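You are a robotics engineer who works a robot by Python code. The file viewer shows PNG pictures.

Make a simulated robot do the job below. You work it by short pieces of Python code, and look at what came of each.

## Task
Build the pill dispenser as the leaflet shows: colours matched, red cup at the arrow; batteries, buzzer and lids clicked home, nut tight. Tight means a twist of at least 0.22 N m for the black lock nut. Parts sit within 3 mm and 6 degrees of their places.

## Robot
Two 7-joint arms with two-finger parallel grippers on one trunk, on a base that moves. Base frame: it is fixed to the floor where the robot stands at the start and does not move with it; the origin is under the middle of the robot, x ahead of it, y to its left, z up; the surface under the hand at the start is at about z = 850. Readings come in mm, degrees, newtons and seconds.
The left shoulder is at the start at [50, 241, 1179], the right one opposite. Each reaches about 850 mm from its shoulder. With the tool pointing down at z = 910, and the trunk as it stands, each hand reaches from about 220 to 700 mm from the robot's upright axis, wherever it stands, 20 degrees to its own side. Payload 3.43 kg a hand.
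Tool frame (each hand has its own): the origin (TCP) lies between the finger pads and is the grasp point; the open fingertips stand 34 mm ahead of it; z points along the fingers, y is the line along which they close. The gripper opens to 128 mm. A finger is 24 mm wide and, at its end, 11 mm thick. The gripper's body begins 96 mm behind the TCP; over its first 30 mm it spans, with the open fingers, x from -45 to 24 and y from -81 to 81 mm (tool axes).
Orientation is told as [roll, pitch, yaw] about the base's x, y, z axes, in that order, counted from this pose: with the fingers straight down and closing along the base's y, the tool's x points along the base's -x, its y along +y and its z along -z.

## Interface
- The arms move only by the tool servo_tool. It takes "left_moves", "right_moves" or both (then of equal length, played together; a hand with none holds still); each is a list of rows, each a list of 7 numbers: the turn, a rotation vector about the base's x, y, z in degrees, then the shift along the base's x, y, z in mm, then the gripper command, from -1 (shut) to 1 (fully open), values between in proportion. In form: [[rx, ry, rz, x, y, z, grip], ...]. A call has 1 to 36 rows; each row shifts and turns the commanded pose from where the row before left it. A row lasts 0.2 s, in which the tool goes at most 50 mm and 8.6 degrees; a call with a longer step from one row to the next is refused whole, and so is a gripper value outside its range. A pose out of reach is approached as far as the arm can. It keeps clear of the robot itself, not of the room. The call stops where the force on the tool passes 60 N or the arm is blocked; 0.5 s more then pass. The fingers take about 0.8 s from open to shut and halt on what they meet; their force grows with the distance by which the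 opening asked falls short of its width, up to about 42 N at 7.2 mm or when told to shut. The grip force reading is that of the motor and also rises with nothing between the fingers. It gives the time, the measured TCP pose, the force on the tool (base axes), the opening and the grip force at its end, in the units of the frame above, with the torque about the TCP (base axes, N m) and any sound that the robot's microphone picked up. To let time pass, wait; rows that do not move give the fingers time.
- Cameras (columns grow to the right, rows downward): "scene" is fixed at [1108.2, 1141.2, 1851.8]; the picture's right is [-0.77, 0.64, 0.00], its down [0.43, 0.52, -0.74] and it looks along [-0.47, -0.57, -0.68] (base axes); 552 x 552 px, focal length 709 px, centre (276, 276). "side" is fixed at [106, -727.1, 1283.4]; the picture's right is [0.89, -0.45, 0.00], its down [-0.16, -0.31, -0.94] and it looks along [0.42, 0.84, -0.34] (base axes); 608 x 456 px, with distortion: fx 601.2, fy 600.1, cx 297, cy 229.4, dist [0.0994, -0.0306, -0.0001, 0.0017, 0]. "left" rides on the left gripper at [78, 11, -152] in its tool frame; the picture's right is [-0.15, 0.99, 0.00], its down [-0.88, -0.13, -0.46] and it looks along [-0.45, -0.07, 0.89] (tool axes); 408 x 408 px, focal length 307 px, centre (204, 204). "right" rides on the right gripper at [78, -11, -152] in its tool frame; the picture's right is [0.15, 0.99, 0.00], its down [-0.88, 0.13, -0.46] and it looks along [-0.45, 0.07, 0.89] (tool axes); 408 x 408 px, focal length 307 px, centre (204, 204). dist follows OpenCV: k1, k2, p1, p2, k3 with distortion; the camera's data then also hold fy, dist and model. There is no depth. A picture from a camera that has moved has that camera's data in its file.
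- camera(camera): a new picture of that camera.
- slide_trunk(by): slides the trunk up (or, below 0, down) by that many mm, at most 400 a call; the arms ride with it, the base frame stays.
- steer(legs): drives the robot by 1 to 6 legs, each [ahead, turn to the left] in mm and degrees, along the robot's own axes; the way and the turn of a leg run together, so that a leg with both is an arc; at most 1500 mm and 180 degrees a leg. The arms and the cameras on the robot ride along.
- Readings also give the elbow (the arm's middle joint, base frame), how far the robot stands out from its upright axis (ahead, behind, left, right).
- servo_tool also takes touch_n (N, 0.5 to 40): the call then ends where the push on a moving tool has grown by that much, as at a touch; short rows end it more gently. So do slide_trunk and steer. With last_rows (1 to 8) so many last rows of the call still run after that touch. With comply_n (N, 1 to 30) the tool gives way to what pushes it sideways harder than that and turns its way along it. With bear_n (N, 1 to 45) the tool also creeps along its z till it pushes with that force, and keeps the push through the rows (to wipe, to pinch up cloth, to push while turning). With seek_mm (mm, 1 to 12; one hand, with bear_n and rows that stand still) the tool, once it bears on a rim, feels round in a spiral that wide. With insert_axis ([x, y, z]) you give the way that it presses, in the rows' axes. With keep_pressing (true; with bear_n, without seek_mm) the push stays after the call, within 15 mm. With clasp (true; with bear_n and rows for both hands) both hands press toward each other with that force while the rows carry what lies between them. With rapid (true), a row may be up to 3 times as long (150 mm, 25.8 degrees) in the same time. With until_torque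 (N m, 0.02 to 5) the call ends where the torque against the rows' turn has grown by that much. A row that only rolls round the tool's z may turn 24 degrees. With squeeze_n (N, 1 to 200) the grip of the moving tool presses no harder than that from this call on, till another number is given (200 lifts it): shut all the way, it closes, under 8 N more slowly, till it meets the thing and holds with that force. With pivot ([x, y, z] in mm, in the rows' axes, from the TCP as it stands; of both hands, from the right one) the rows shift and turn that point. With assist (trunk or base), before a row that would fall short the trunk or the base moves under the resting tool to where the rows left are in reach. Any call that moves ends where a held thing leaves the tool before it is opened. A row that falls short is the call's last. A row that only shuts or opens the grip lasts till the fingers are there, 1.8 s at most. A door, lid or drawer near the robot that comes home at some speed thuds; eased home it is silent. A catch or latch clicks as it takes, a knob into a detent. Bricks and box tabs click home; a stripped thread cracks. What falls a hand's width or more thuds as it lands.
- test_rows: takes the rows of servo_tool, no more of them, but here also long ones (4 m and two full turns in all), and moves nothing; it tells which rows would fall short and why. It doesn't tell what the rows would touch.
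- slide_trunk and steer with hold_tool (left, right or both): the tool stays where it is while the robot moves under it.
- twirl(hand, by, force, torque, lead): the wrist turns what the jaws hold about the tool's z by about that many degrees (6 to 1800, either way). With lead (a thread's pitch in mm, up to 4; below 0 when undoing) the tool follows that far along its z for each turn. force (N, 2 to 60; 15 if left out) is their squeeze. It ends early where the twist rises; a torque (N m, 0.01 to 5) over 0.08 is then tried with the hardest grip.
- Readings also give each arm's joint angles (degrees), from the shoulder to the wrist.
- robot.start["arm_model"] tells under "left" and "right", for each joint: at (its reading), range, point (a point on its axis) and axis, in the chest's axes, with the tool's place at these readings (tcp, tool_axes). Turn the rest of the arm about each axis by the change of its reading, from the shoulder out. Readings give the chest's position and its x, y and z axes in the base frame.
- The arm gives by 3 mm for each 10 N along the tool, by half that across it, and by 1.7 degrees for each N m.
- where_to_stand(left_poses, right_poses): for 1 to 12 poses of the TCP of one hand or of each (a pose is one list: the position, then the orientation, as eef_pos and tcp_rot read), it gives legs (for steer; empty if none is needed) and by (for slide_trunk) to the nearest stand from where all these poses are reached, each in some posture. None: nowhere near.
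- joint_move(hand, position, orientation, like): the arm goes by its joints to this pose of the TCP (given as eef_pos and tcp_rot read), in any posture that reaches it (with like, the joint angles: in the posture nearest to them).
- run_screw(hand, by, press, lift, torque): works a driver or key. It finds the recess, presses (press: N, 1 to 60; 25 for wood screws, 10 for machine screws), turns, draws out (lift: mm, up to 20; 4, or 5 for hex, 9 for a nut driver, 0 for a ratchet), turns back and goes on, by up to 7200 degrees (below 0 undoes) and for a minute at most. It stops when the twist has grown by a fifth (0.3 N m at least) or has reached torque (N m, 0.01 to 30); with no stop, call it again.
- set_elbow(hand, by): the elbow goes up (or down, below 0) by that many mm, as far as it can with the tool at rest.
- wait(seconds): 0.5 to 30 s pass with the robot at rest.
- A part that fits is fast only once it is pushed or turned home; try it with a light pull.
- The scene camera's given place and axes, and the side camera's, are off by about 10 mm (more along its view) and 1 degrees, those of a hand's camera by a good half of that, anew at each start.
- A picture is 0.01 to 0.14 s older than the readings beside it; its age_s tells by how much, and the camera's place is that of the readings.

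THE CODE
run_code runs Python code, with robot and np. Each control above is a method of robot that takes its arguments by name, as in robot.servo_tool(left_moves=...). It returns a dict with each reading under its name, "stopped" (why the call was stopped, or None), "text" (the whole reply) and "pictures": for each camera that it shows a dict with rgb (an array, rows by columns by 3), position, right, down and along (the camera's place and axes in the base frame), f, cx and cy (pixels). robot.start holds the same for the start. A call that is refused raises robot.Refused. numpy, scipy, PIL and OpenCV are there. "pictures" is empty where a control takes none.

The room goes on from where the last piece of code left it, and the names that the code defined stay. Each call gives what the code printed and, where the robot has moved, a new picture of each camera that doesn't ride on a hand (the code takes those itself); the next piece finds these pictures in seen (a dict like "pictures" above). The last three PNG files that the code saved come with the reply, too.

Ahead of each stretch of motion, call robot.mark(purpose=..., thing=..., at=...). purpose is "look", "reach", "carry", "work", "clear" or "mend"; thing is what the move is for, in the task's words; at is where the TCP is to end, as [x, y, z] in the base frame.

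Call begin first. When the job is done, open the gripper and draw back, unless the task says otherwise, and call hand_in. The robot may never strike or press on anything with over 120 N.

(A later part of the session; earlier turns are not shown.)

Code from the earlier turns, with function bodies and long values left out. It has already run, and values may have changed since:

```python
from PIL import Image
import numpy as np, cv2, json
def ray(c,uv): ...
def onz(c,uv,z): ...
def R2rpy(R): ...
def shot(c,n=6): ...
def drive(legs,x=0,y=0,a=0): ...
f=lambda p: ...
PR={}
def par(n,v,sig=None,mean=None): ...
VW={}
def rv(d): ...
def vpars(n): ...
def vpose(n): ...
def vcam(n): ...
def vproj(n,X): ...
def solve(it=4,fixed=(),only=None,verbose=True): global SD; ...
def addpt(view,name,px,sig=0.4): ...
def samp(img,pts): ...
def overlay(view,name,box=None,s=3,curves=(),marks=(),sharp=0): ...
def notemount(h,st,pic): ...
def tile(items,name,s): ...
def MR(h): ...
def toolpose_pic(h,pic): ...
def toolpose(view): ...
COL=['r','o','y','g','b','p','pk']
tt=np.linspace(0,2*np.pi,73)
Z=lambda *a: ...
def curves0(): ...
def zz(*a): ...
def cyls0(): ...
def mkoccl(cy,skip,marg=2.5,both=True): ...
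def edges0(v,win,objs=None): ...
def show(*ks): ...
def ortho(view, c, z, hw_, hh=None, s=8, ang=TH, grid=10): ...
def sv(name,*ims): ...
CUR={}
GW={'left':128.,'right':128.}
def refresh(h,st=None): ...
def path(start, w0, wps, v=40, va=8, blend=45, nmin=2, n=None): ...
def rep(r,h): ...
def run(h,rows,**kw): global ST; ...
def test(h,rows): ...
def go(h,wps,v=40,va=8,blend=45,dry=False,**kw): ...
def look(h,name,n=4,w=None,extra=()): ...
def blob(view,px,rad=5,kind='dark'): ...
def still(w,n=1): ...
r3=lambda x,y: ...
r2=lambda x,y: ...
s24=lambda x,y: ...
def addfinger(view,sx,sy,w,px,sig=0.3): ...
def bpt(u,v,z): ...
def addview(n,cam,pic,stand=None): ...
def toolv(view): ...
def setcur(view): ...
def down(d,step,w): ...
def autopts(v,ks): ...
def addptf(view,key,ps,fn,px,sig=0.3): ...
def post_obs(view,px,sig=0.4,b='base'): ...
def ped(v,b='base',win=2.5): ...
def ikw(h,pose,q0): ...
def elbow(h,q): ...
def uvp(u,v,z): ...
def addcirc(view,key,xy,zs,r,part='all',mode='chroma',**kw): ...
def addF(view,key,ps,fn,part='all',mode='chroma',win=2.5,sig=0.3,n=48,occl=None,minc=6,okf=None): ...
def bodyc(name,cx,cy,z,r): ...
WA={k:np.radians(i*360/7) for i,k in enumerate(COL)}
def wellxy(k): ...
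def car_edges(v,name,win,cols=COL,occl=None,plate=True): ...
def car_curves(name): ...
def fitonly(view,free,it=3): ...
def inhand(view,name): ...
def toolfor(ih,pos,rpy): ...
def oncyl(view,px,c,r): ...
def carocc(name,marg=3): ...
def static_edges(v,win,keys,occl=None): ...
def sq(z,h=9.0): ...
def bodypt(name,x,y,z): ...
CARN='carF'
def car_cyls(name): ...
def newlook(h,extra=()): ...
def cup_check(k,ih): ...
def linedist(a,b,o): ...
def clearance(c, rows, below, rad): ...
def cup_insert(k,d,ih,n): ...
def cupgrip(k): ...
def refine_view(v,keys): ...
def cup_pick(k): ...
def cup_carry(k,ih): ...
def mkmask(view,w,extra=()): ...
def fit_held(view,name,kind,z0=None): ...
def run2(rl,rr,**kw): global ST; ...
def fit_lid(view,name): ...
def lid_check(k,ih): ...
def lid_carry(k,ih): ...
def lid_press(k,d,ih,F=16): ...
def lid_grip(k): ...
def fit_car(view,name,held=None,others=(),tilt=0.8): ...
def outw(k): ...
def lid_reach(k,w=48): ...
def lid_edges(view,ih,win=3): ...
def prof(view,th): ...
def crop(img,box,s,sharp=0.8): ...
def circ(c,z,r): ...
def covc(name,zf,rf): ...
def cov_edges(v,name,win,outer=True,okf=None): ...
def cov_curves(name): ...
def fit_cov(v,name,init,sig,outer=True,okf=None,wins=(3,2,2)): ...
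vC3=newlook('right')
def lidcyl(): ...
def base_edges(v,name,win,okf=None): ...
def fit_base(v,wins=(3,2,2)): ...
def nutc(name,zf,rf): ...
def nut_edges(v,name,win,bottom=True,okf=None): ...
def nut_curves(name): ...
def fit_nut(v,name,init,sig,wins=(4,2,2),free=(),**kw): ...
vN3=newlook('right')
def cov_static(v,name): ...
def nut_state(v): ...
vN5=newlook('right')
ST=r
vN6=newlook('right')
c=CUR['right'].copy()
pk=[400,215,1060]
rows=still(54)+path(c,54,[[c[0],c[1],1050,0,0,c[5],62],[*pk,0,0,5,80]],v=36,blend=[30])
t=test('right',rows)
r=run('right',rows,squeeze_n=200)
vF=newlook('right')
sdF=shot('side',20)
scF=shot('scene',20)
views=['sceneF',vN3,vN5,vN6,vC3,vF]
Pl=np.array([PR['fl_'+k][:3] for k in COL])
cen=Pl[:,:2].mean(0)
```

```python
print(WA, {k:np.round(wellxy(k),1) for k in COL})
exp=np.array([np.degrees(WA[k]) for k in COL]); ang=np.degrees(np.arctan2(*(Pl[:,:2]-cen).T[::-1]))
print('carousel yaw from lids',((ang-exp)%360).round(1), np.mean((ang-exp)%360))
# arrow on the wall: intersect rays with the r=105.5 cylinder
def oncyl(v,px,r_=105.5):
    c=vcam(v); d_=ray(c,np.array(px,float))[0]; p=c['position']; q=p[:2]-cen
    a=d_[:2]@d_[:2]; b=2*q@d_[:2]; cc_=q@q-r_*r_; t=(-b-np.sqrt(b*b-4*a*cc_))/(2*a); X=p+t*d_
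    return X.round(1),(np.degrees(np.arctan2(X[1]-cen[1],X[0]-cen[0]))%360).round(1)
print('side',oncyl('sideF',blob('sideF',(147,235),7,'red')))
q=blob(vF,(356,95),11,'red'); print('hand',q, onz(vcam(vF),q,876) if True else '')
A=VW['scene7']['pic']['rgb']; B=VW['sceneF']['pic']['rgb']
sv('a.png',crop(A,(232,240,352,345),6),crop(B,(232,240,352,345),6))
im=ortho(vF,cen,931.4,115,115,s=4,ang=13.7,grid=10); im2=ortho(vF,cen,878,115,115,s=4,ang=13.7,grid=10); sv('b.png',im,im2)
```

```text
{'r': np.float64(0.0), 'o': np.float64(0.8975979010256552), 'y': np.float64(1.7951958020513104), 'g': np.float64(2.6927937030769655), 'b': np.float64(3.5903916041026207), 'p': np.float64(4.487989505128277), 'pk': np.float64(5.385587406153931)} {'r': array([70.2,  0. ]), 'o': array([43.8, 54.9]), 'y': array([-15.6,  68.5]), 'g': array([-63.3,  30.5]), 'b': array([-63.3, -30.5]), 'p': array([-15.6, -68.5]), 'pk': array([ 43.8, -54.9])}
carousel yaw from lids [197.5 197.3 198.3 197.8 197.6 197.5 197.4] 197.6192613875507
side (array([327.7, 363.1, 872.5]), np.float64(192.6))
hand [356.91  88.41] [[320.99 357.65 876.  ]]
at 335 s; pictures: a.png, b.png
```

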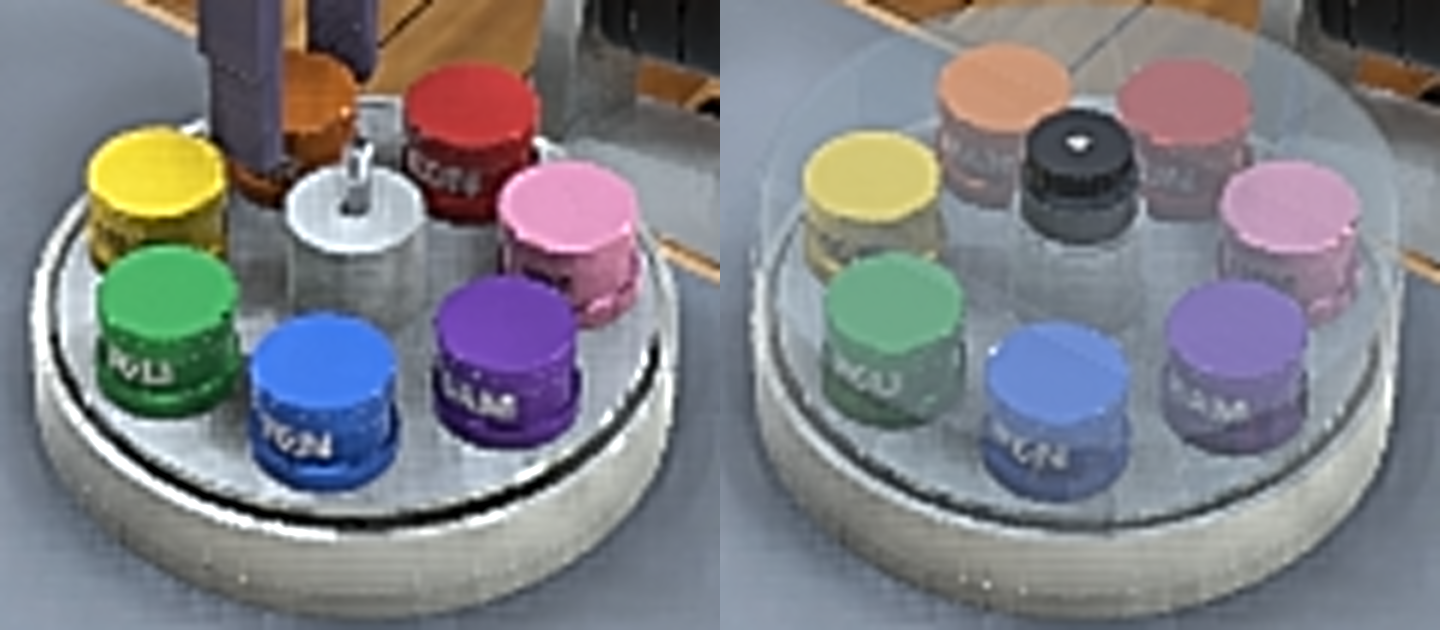

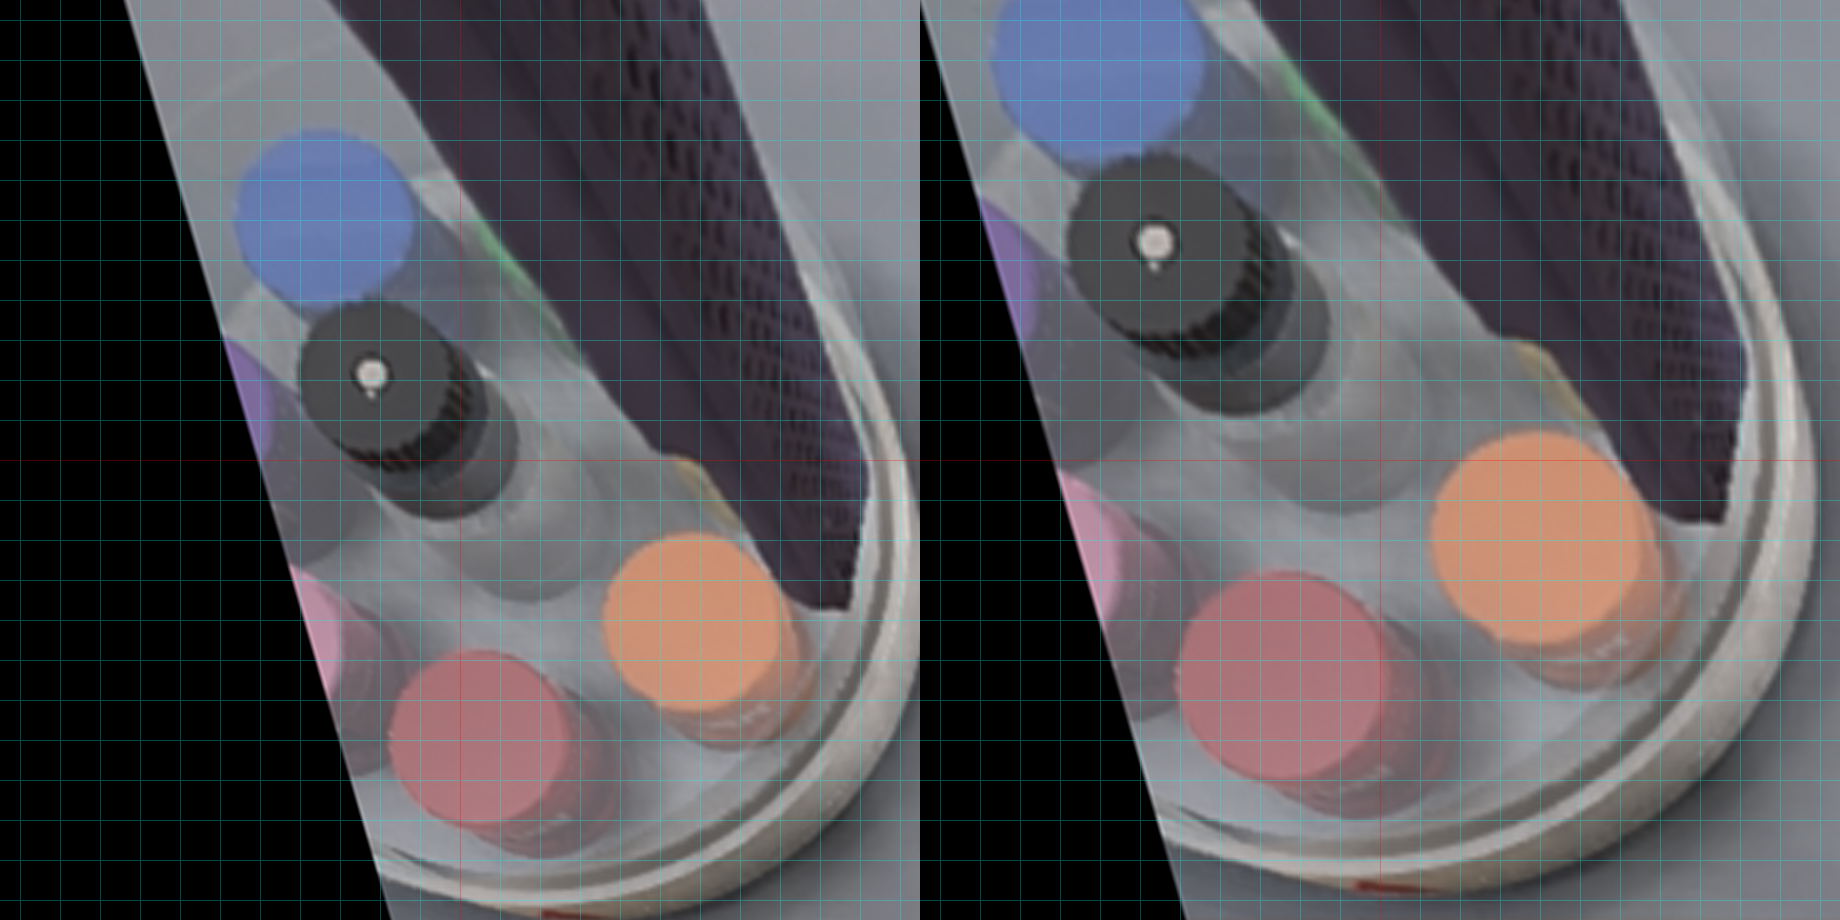

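```python
for v in ('L3','L4','L5','L6','L7'):
    R,p=toolv(v); print(v,p.round(1),R2rpy(R).round(1))
print(CUR['left'],ST['left_joint angles'])
cL=CUR['left'].copy()
for yaw in (120,104,90,70):
    rows=path(cL,49,[[cen[0],cen[1],1022,0,0,yaw,58],[cen[0],cen[1],958,0,0,yaw,58]],v=40,blend=[20])
    print(yaw,test('left',rows),ikw('left',np.r_[cen,958,0,0,yaw],ST['left_joint angles'])[0].round(0))
```

```text
L3 [583.8 641.5 911.4] [ -0.1   7.8 169.8]
L4 [ 431.9  388.8 1027.9] [ 0.4  7.9 80. ]
L5 [429.9 389.3 948.7] [-0.4  7.6 79.8]
L6 [430.2 389.3 948.4] [-0.1  7.7 79.9]
L7 [316.1 519.3 906.7] [ 0.  -0.2 58.7]
[ 332.06  709.66 1007.83    0.3     9.76  119.73] [92.5, 56.1, -82.5, 107.8, -80.2, 90.7, -31.8]
120 every row is in reach [ 93.  -6. -90.  80. -87.  90.   2.]
104 every row is in reach [ 93.  -6. -90.  80. -87.  90. -14.]
90 every row is in reach [ 92.  -6. -90.  80. -88.  90. -28.]
70 every row is in reach [ 92.  -6. -90.  80. -88.  90. -48.]
at 335 s; pictures: scene, side
```

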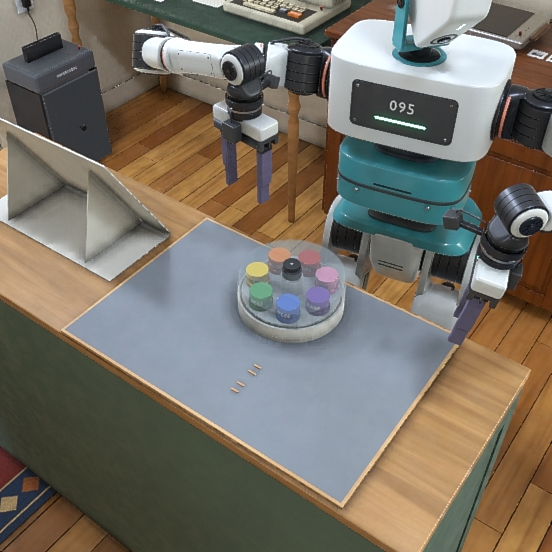

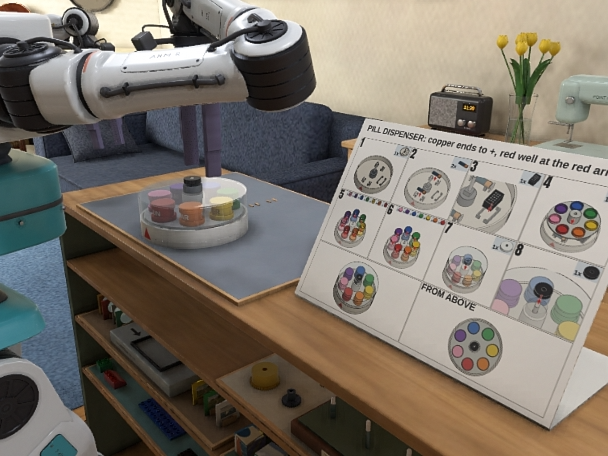

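```python
c=CUR['right'].copy(); nb=np.array([430.5,386.0])
robot.mark(purpose='mend',thing='black lock nut',at=[430.5,386.0,989.3])
rows=path(c,80,[[*nb,1032,0,0,-125,52],[*nb,989.5,0,0,-160,50]],v=36,va=8.2,blend=[20])
t=test('right',rows+[[0,0,22,0,0,0,-1]]*11); print(len(rows),t); assert 'every row' in t
r=run('right',rows)
def nut_seen(v,z0=965.5):
    R,p=toolv(v); nm='ns_'+v
    ih=fit_nut(v,nm,[*p[:2],z0,0,0,0],[3,3,1.2,0.01,0.01,0.01],wins=(3,2,2),bottom=False)
    print('nut in tool',ih[1]); overlay(v,'a.png',(150,125,260,235),8,nut_curves(nm)); return nm
vM1=newlook('right'); nm=nut_seen(vM1)
```

```text
23 every row is in reach
right t 340.4 cam-tcp [ 430.42  387.52  988.61    0.05   -0.19 -159.89] read [430.9, 386.7, 987.8] [0.1, -0.3, -159.9] F [0.2, 0.6, 0.3] T [0.0, 0.0, -0.05] w 50.9 0.0 q [104.6, 33.0, -98.7, 111.4, -78.6, 85.2, 81.0]
  >> right joints allow a turn about the tool's z of: [90.0, -250.0]
ns_Rx71 [np.int64(40), np.int64(11), np.int64(14)] [431.87 386.39 965.94  -0.     0.     0.  ] [0.4  0.24 0.89 0.01 0.01 0.01]
nut in tool [ 1.05  1.54 22.66]
at 340 s; pictures: scene, side, a.png
```

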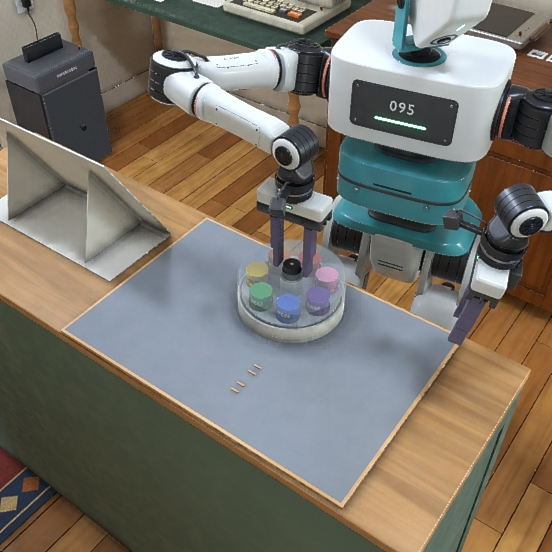

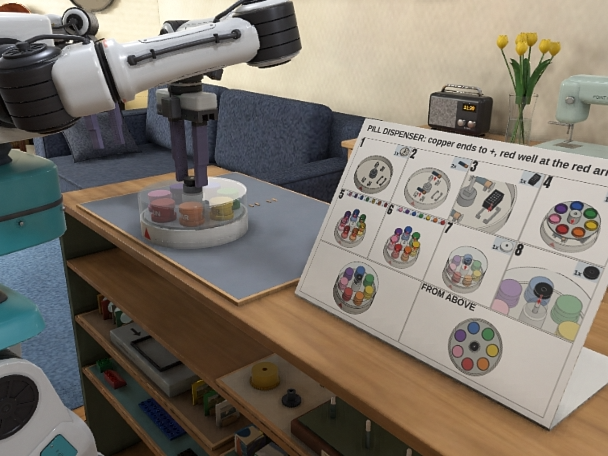

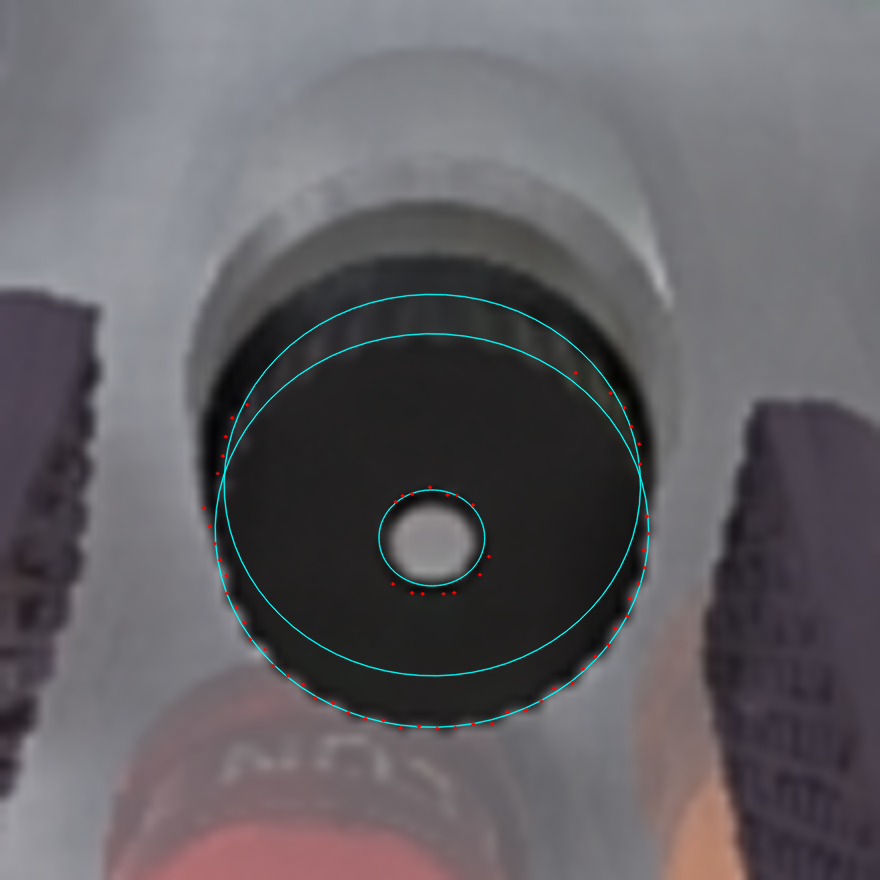

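```python
R,p=toolv(vM1); s=R@np.array([1.1,1.7,0])
rows=[[0,0,0,float(s[0]),float(s[1]),0.5,44/64-1]]+still(0)+[[0,0,a,0,0,0,-1] for a in (1.5,2,3,5,8,8,4)]
r=run('right',rows,squeeze_n=28)
addview('sideM','side',shot('side',8)); print('arrow px',blob('sideM',(146,235),7,'red'))
vM2=newlook('right'); print('stud',blob(vM2,(201,193),7,'bright')); overlay(vM2,'a.png',(150,125,260,235),8,sharp=0.5)
```

```text
right t 343.6 cam-tcp [ 431.42  385.9   990.39   -0.1    -0.2  -128.36] read [430.8, 385.9, 990.6] [0.0, -0.2, -128.3] F [-2.4, 1.6, 0.0] T [-0.05, 0.01, -0.14] w 32.0 24.6 q [102.7, 33.6, -96.2, 111.5, -79.8, 87.1, 49.6]
  >> right joints allow a turn about the tool's z of: [120.0, -220.0]
arrow px [147.02 234.44]
stud [201.07 192.75]
at 344 s; pictures: scene, side, a.png
```

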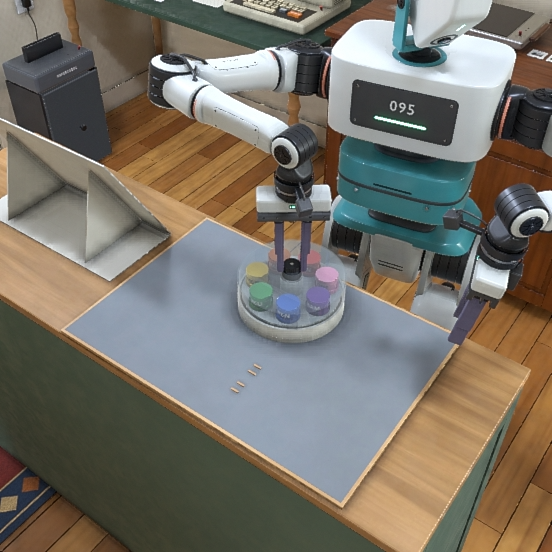

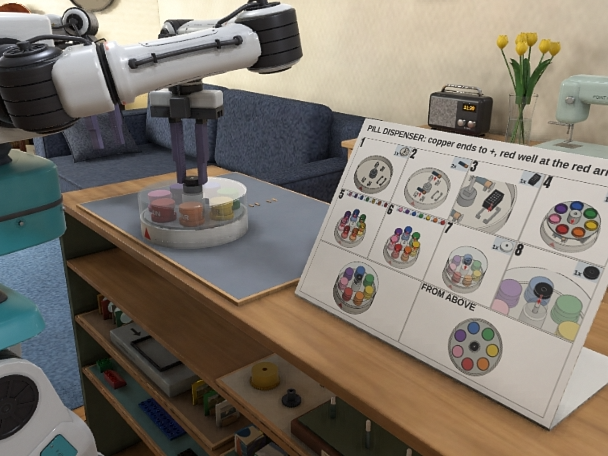

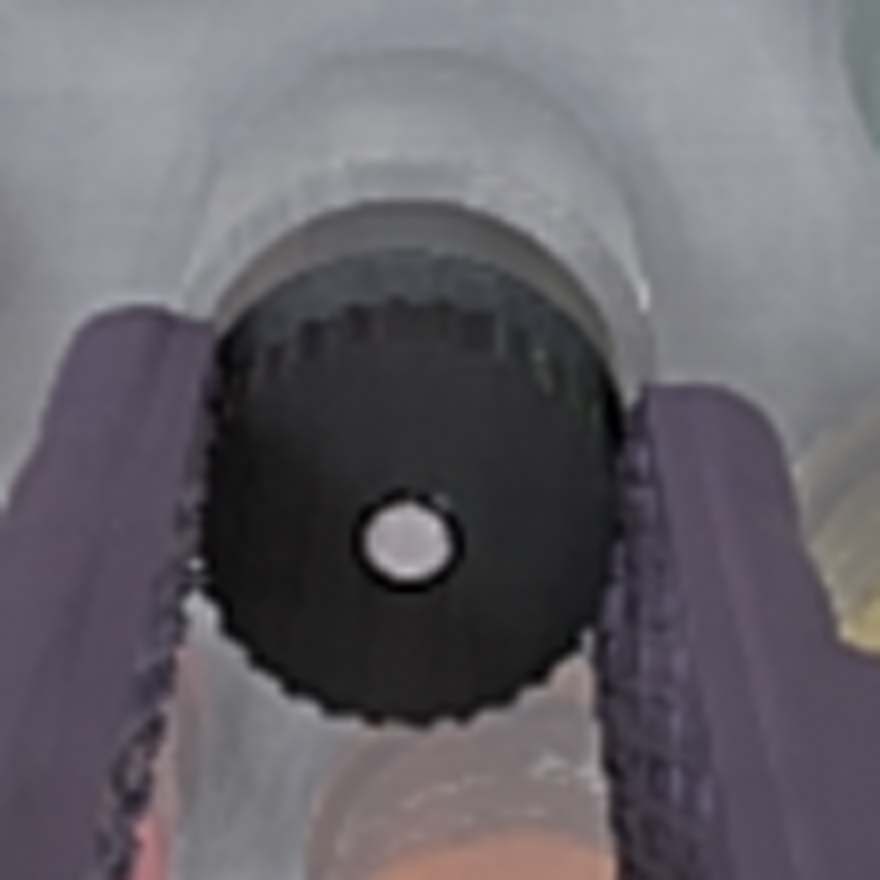

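```python
def roll(total,g,vmax=23.0):
    s=np.sign(total); rest=abs(total)-(8+16)*2+8; n_=int(np.ceil(rest/vmax)); a=[8,16]+[rest/n_]*n_+[16]
    a[-1]=11; a+= [5]
    return [[0,0,float(s*x),0,0,0,g] for x in a]
print(sum(x[2] for x in roll(208,-1)))
gw=42/64-1
def back(total,shift):
    rows=[[0,0,0,0,0,0,gw]]+roll(total,gw); rows[1][3:6]=[float(x) for x in shift]; return rows
r=run('right',roll(208,-1),squeeze_n=20); assert r['stopped'] is None
for i in range(2):
    F=np.array(r['right_wrist_force']); sh=np.clip(F[:2]*0.1,-0.5,0.5)
    rows=back(-320,[*sh,0.6 if i==0 else 1.1])+still(0)+roll(320,-1); assert len(rows)<=36
    r=run('right',rows); assert r['stopped'] is None and 'out of reach' not in r['text']
vM3=newlook('right'); print('stud',blob(vM3,(201,191),7,'bright')); overlay(vM3,'a.png',(150,125,260,235),8,sharp=0.5)
sdM=shot('side',10); Image.fromarray(crop(np.clip((sdM['rgb']/255)**0.6*255,0,255),(166,160,220,204),16,0.6)).save('b.png')
```

```text
208.0
right t 346.3 cam-tcp [ 431.09  385.26  990.95    0.05   -0.01 -279.87] read [431.5, 385.5, 989.9] [0.2, -0.2, 79.9] F [-2.9, -1.1, 1.1] T [-0.02, -0.05, -0.02] w 32.0 21.2 q [94.4, 34.2, -87.2, 111.9, -84.5, 93.3, -157.9]
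  >> right joints allow a turn about the tool's z of: [330.0, -10.0]
right t 355.9 cam-tcp [ 431.45  385.3   992.18   -0.04   -0.04 -280.09] read [432.4, 385.6, 991.8] [0.2, -0.2, 79.9] F [-3.4, -1.2, 2.3] T [0.02, -0.02, -0.02] w 32.1 20.8 q [95.3, 34.2, -87.7, 111.8, -83.9, 93.1, -157.7]
  >> right joints allow a turn about the tool's z of: [330.0, -10.0]
right t 365.7 cam-tcp [ 431.18  385.83  992.46    0.09   -0.3  -280.14] read [431.4, 386.2, 992.9] [0.1, -0.4, 79.7] F [0.0, -0.3, 2.0] T [-0.03, 0.04, -0.07] w 31.8 20.3 q [94.4, 34.3, -86.5, 112.0, -84.4, 93.8, -157.7]
  >> right joints allow a turn about the tool's z of: [330.0, -10.0]
stud [201.05 190.76]
at 366 s; pictures: scene, side, a.png, b.png
```

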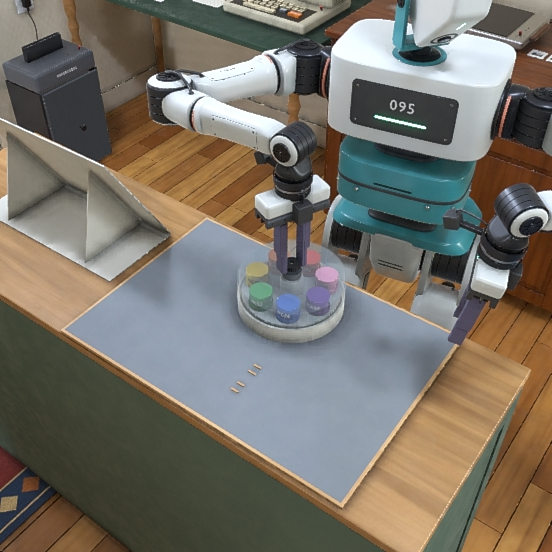

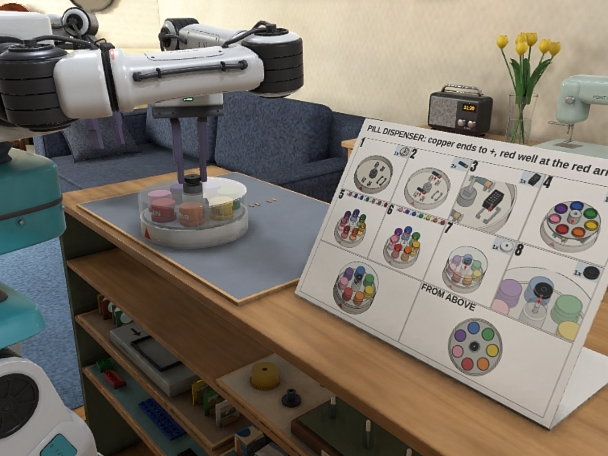

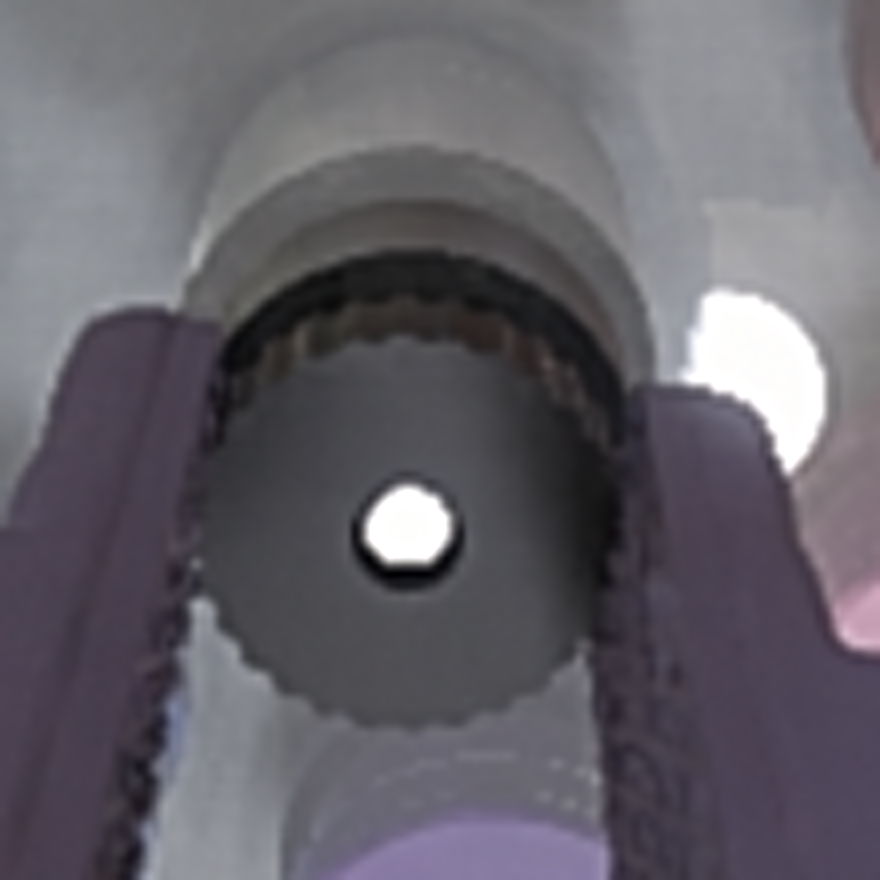

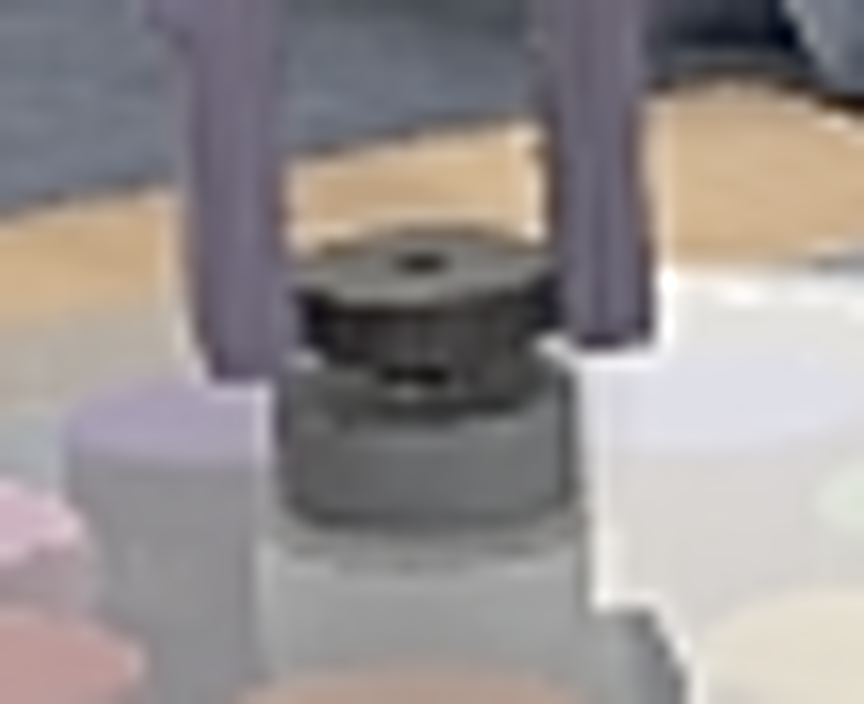

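```python
CUR['right'][5]+=360
rows=back(-320,[0,0,1.3])+still(0)+roll(320,-1); rows[19][5]=0
print([np.round(x[2]) for x in rows])
rows[19][5]=1.3 if abs(rows[19][2])<=8.5 else 0
r=run('right',rows); assert r['stopped'] is None
r=run('right',[[0,0,0,0,0,z,-1] for z in (1,1.5,2,3,4,4)],touch_n=7)
print(r['stopped'])
vM4=newlook('right'); R,p=toolv(vM4)
ihn=fit_nut(vM4,'nu4',[*(p+R@[0,0,23.3]),0,0,0],[2,2,1.2,0.2,0.2,0.01],wins=(3,2,2),bottom=False); print(ihn[1])
overlay(vM4,'a.png',(150,125,260,235),8,nut_curves('nu4'))
sdM=shot('side',10); Image.fromarray(crop(np.clip((sdM['rgb']/255)**0.6*255,0,255),(166,155,220,204),16,0.6)).save('b.png')
```

```text
[np.int64(0), np.float64(-8.0), np.float64(-16.0), np.float64(-22.0), np.float64(-22.0), np.float64(-22.0), np.float64(-22.0), np.float64(-22.0), np.float64(-22.0), np.float64(-22.0), np.float64(-22.0), np.float64(-22.0), np.float64(-22.0), np.float64(-22.0), np.float64(-22.0), np.float64(-22.0), np.float64(-11.0), np.float64(-5.0), np.int64(0), np.float64(8.0), np.float64(16.0), np.float64(22.0), np.float64(22.0), np.float64(22.0), np.float64(22.0), np.float64(22.0), np.float64(22.0), np.float64(22.0), np.float64(22.0), np.float64(22.0), np.float64(22.0), np.float64(22.0), np.float64(22.0), np.float64(22.0), np.float64(11.0), np.float64(5.0)]
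right t 374.8 cam-tcp [431.13 386.52 994.49   0.14  -0.17  79.7 ] read [432.0, 385.9, 993.7] [0.2, -0.3, 79.7] F [-0.1, 0.9, 0.0] T [0.0, 0.0, -0.02] w 32.4 20.7 q [94.1, 34.3, -86.2, 111.9, -84.4, 94.1, -157.6]
  >> right joints allow a turn about the tool's z of: [330.0, -10.0]
right t 376.4 cam-tcp [ 432.78  385.78 1011.83    0.14   -0.12   79.49] read [432.1, 386.8, 1010.2] [0.2, -0.3, 79.5] F [-0.4, -0.2, 0.4] T [0.02, -0.01, -0.03] w 32.4 20.1 q [95.6, 34.0, -84.9, 111.3, -82.5, 95.7, -157.5]
  >> right joints allow a turn about the tool's z of: [360.0, -10.0]
None
nu4 [np.int64(21), np.int64(11), np.int64(27)] [432.84 385.04 988.39  -0.     0.01  -0.  ] [0.08 0.44 0.91 0.2  0.2  0.01]
[ 0.76 -0.25 23.43]
at 376 s; pictures: scene, side, a.png, b.png
```

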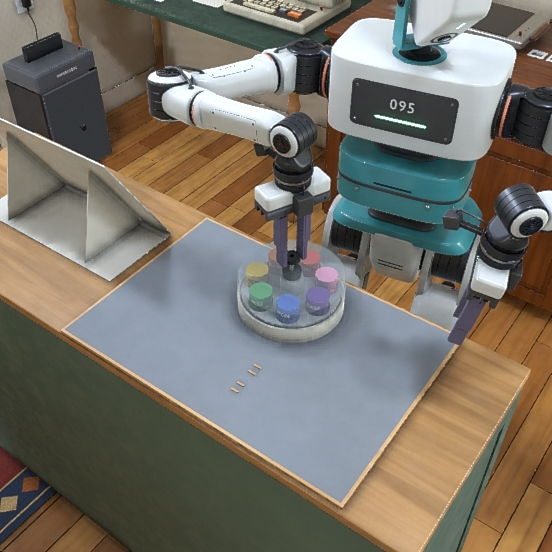

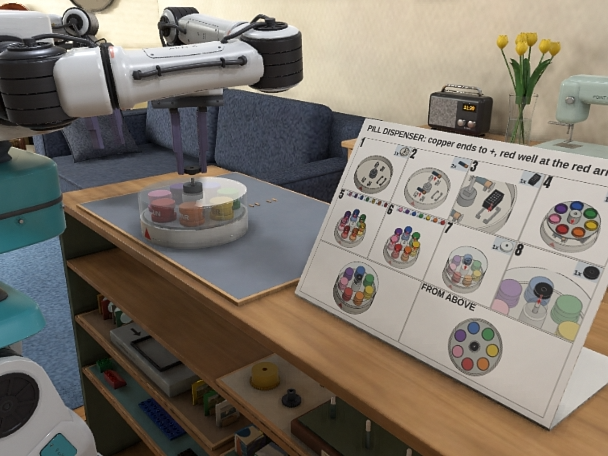

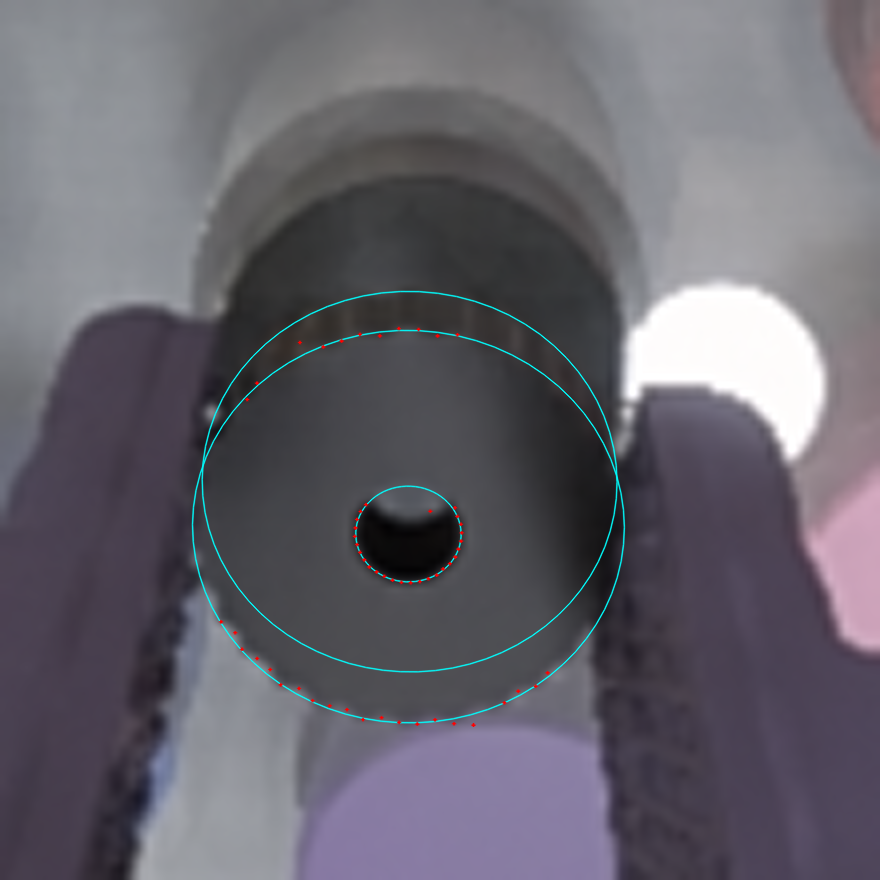

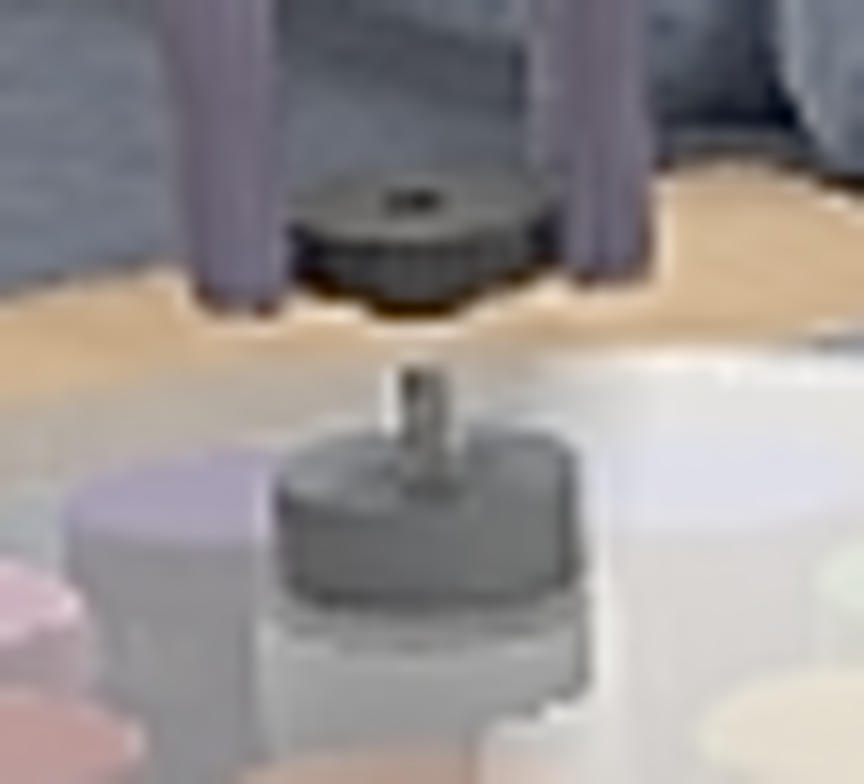

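```python
c=CUR['right'].copy(); pn2=uvp(510,104,0)[:2]; yM=45
robot.mark(purpose='mend',thing='black lock nut',at=[float(pn2[0]),float(pn2[1]),895.3])
rows=path(c,0,[[*pn2,1008,0,0,yM+3,0],[*pn2,900,0,0,yM,0]],v=36,blend=[36])
Pp=np.vstack([c[:3],c[:3]+np.cumsum(np.array(rows)[:,3:6],0)]); print(np.c_[np.linalg.norm(Pp[:,:2]-cen,axis=1),Pp[:,2]-36.4].round(0).tolist())
t=test('right',rows); assert 'every row' in t, t
r=run('right',rows); assert r['stopped'] is None
r=run('right',down(9,1.5,0),touch_n=2.5); assert r['stopped']
vM5=newlook('right'); R,p=toolv(vM5); pnut=p+R@ihn[1]; print('nut now',pnut)
c=CUR['right'].copy()
robot.mark(purpose='mend',thing='clear cover',at=[430.5,386.2,973.5])
rows=still(50)+path(c,50,[[c[0],c[1],1010,0,0,yM,52],[430.5,386.2,1018,0,0,yM,54],[430.5,386.2,992,0,0,yM,54]],v=36,blend=[40,14])
Pp=np.vstack([c[:3],c[:3]+np.cumsum(np.array(rows)[:,3:6],0)]); print(np.c_[np.linalg.norm(Pp[:,:2]-cen,axis=1),Pp[:,2]-34].round(0).tolist())
print(clearance(c,rows,34,41),test('right',rows))
```

```text
[[2.0, 975.0], [13.0, 975.0], [40.0, 975.0], [73.0, 974.0], [105.0, 973.0], [138.0, 972.0], [166.0, 957.0], [170.0, 924.0], [170.0, 891.0], [170.0, 871.0], [170.0, 864.0]]
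right t 378.8 cam-tcp [470.97 221.47 900.01  -0.03   0.01  45.56] read [470.6, 220.7, 899.4] [0.0, 0.1, 45.4] F [0.0, -0.3, -0.5] T [0.05, -0.01, 0.01] w 32.4 20.9 q [84.8, 66.7, -93.6, 124.2, -96.4, 84.3, -143.3]
  >> right joints allow a turn about the tool's z of: [310.0, -30.0]
right t 380.2 cam-tcp [469.1  221.08 894.87  -0.08   0.03  45.48] read [470.2, 220.3, 894.1] [0.0, 0.1, 45.4] F [0.5, -0.3, 0.0] T [0.0, 0.0, -0.01] w 32.4 20.6 q [84.3, 66.6, -93.8, 124.0, -97.0, 83.8, -143.4]
  >> right joints allow a turn about the tool's z of: [310.0, -30.0] | stopped in row 4 (right hand): the force on the tool changed by as much as was asked; the commanded pose now lies on the row's line, as far along as the tool got
nut now [468.75 220.33 871.44]
[[170.0, 861.0], [170.0, 861.0], [170.0, 873.0], [170.0, 899.0], [170.0, 931.0], [163.0, 962.0], [135.0, 977.0], [103.0, 979.0], [71.0, 981.0], [39.0, 982.0], [7.0, 982.0], [0.0, 965.0], [0.0, 958.0]]
-6.6 every row is in reach
at 380 s; pictures: scene, side
```

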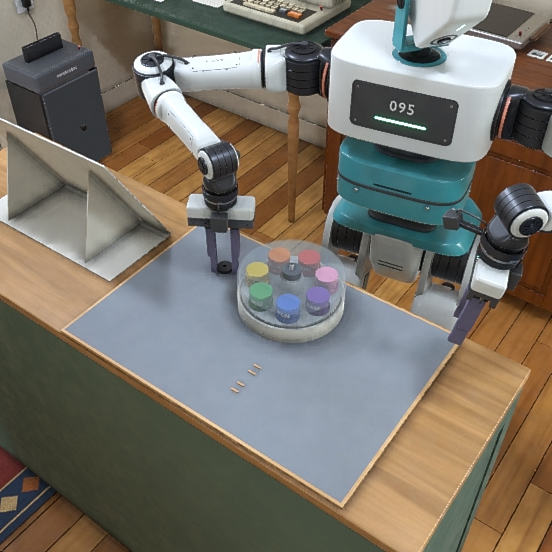

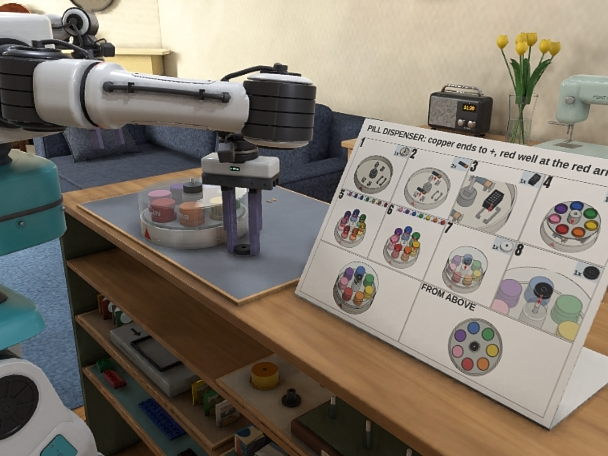

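```python
r=run('right',rows); assert r['stopped'] is None
def cov_fit2(v,name,init,sig=(3,3,2.0,0.1,0.1,0.01),mode='dark'):
    par(name,init,list(sig))
    for win in (4,3,2,2):
        ps=[name,'cv']; o=[]
        o.append(addF(v,name+'bt',ps,covc(name,lambda c:0,lambda c:c[0]),'far','dark',win=min(win,3),n=72,minc=8,okf=lambda px,X:px[:,1]>px[:,1].max()-20))
        o.append(addF(v,name+'bb',ps,covc(name,lambda c:-c[1],lambda c:c[0]),'near','dark',win=min(win,2),n=72,minc=8,okf=lambda px,X:px[:,1]<px[:,1].min()+8))
        o.append(addF(v,name+'ot',ps,covc(name,lambda c:-c[1],lambda c:c[3]),'all','bright',win=win,n=144,minc=2,sig=0.4))
        solve(3,fixed={n for n in PR if n!=name},only=lambda k:k[0]==v and isinstance(k[1],str) and k[1].startswith(name),verbose=False)
    print(name,o,PR[name],SD[name][:3]); return inhand(v,name)
vM6=newlook('right'); print(cov_fit2(vM6,'cov6',[430.5,386.2,952.6,0,0,0])[1])
overlay(vM6,'a.png',None,3,cov_curves('cov6')[:4])
```

```text
right t 383.4 cam-tcp [433.98 387.35 992.38  -0.08  -0.27  44.76] read [433.2, 386.9, 992.3] [0.0, -0.2, 44.9] F [-0.3, 0.0, -0.3] T [-0.04, -0.01, 0.0] w 53.2 0.0 q [94.9, 33.9, -87.2, 111.6, -84.5, 93.4, -122.7]
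  >> right joints allow a turn about the tool's z of: [320.0, -50.0]
cov6 [np.int64(31), np.int64(18), np.int64(87)] [431.59 385.87 954.19   0.     0.02   0.  ] [0.11 0.11 0.2 ]
[ 2.92  0.68 38.18]
at 383 s; pictures: scene, side, a.png
```

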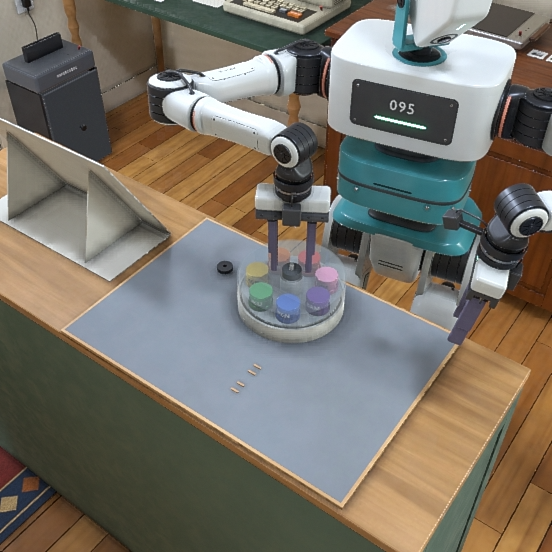

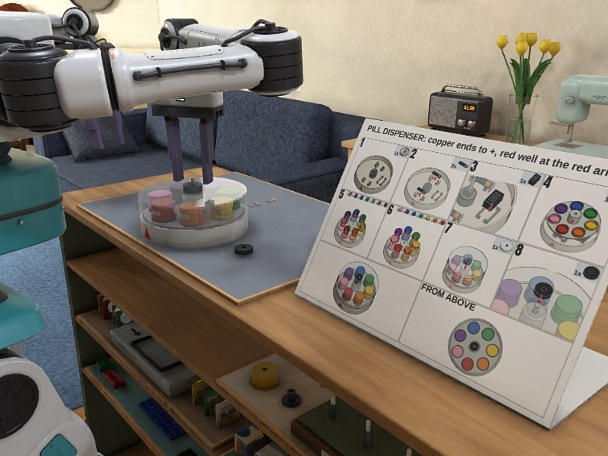

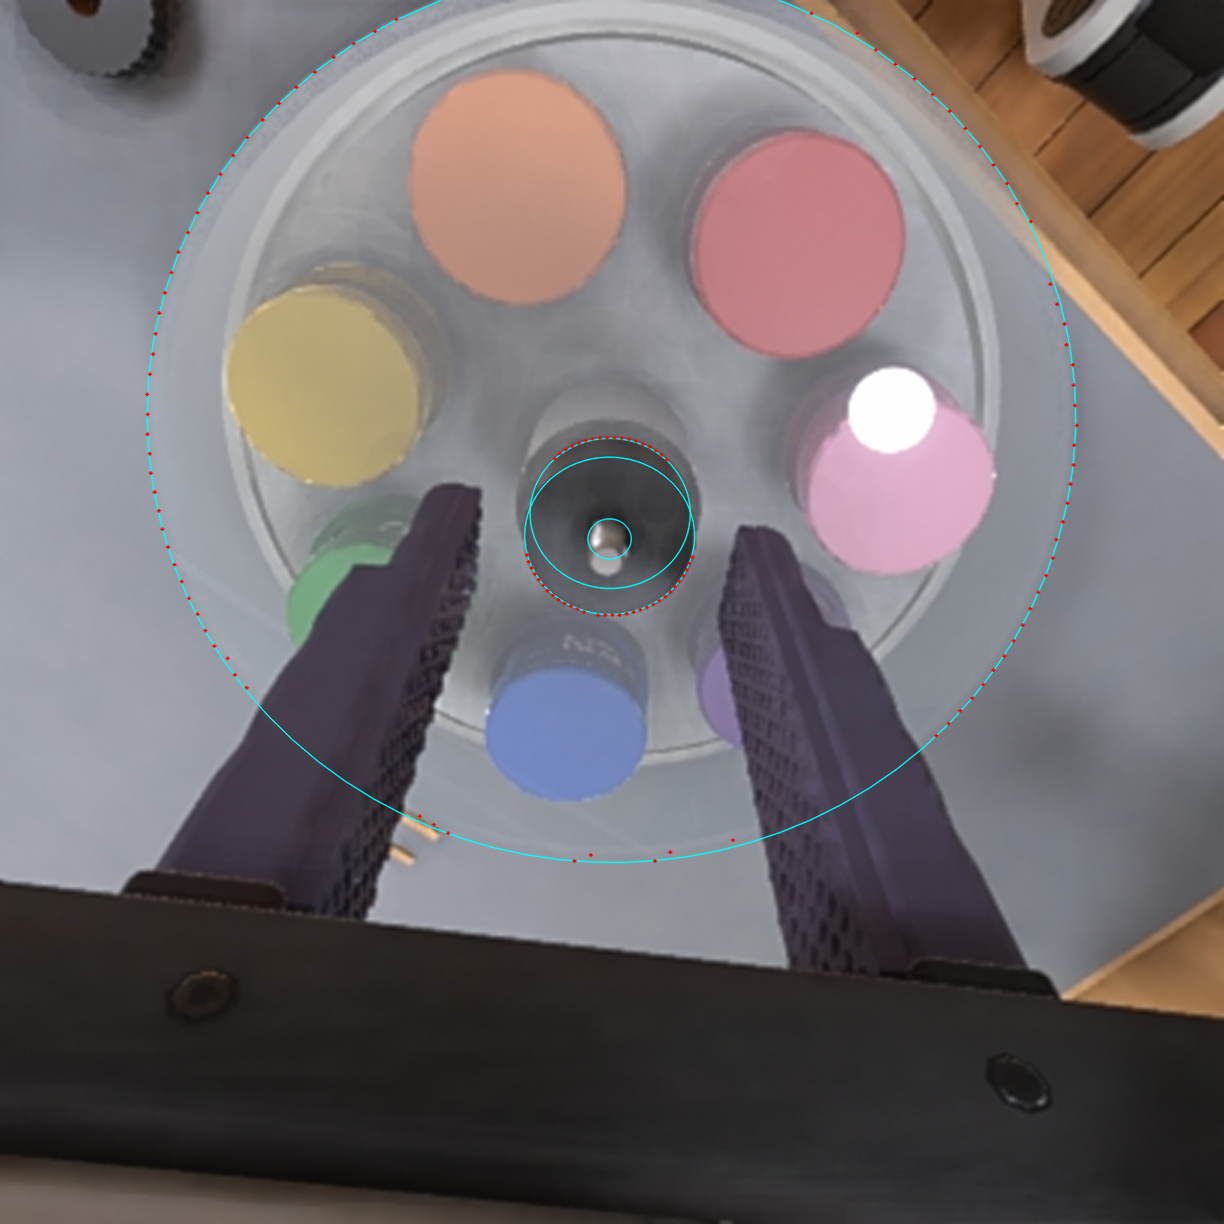

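```python
g=PR['cov6'][:3]+[0,0,20.6]
rows=path(CUR['right'],GW['right'],[[*g,0,0,44.8,46]],v=12)+still(0)
r=run('right',rows,squeeze_n=38); assert 36<r['right_grip_width']<39
vM7=newlook('right'); R,p=toolv(vM7); ihc=cov_fit2(vM7,'cov7',[*(p+R@[0,0,20.8]),0,0,0],sig=(3,3,2,0.3,0.3,0.01)); print(ihc[1], 'force',r['right_wrist_force'])
c=CUR['right'].copy(); cvh=uvp(545,66,0)[:2]; gseat=c.copy()
rowsR=path(c,0,[[c[0],c[1],1074,0,0,44.8,0],[*cvh,1072,0,0,35,0]],v=26,blend=[22])
Pp=np.vstack([c[:3],c[:3]+np.cumsum(np.array(rowsR)[:,3:6],0)]); print(np.c_[np.linalg.norm(Pp[:,:2]-c[:2],axis=1),Pp[:,2]-77.7].round(0).tolist())
print(test('right',rowsR))
cL=CUR['left'].copy(); yL=104
rowsL=path(cL,49,[[cen[0],cen[1],1024,0,0,yL,58],[cen[0],cen[1],985,0,0,yL,58]],v=36,blend=[16]); print(len(rowsR),len(rowsL))
Pl_=np.vstack([cL[:3],cL[:3]+np.cumsum(np.array(rowsL)[:,3:6],0)]); print(np.c_[np.linalg.norm(Pl_[:,:2]-cen,axis=1),Pl_[:,2]-34].round(0).tolist())
```

```text
right t 385.1 cam-tcp [431.58 384.84 974.37  -0.15   0.17  44.95] read [430.5, 385.6, 973.7] [-0.1, 0.1, 44.8] F [0.2, -0.8, -0.1] T [0.02, -0.06, -0.01] w 37.1 42.0 q [93.1, 34.1, -88.4, 112.4, -86.3, 92.2, -122.3]
  >> right joints allow a turn about the tool's z of: [290.0, -50.0]
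cov7 [np.int64(19), np.int64(18), np.int64(85)] [432.64 385.37 953.61   0.09   0.06  -0.  ] [0.16 0.14 0.19]
[-1.18 -0.32 20.76] force [0.2, -0.8, -0.1]
[[0.0, 897.0], [0.0, 906.0], [0.0, 926.0], [0.0, 951.0], [0.0, 976.0], [13.0, 995.0], [38.0, 996.0], [63.0, 996.0], [88.0, 995.0], [113.0, 995.0], [138.0, 995.0], [163.0, 995.0], [188.0, 995.0], [204.0, 994.0], [210.0, 994.0]]
every row is in reach
14 13
[[338.0, 974.0], [326.0, 974.0], [298.0, 976.0], [265.0, 977.0], [231.0, 979.0], [198.0, 981.0], [164.0, 982.0], [130.0, 984.0], [97.0, 985.0], [63.0, 987.0], [29.0, 989.0], [1.0, 979.0], [0.0, 959.0], [0.0, 951.0]]
at 385 s; pictures: scene, side
```

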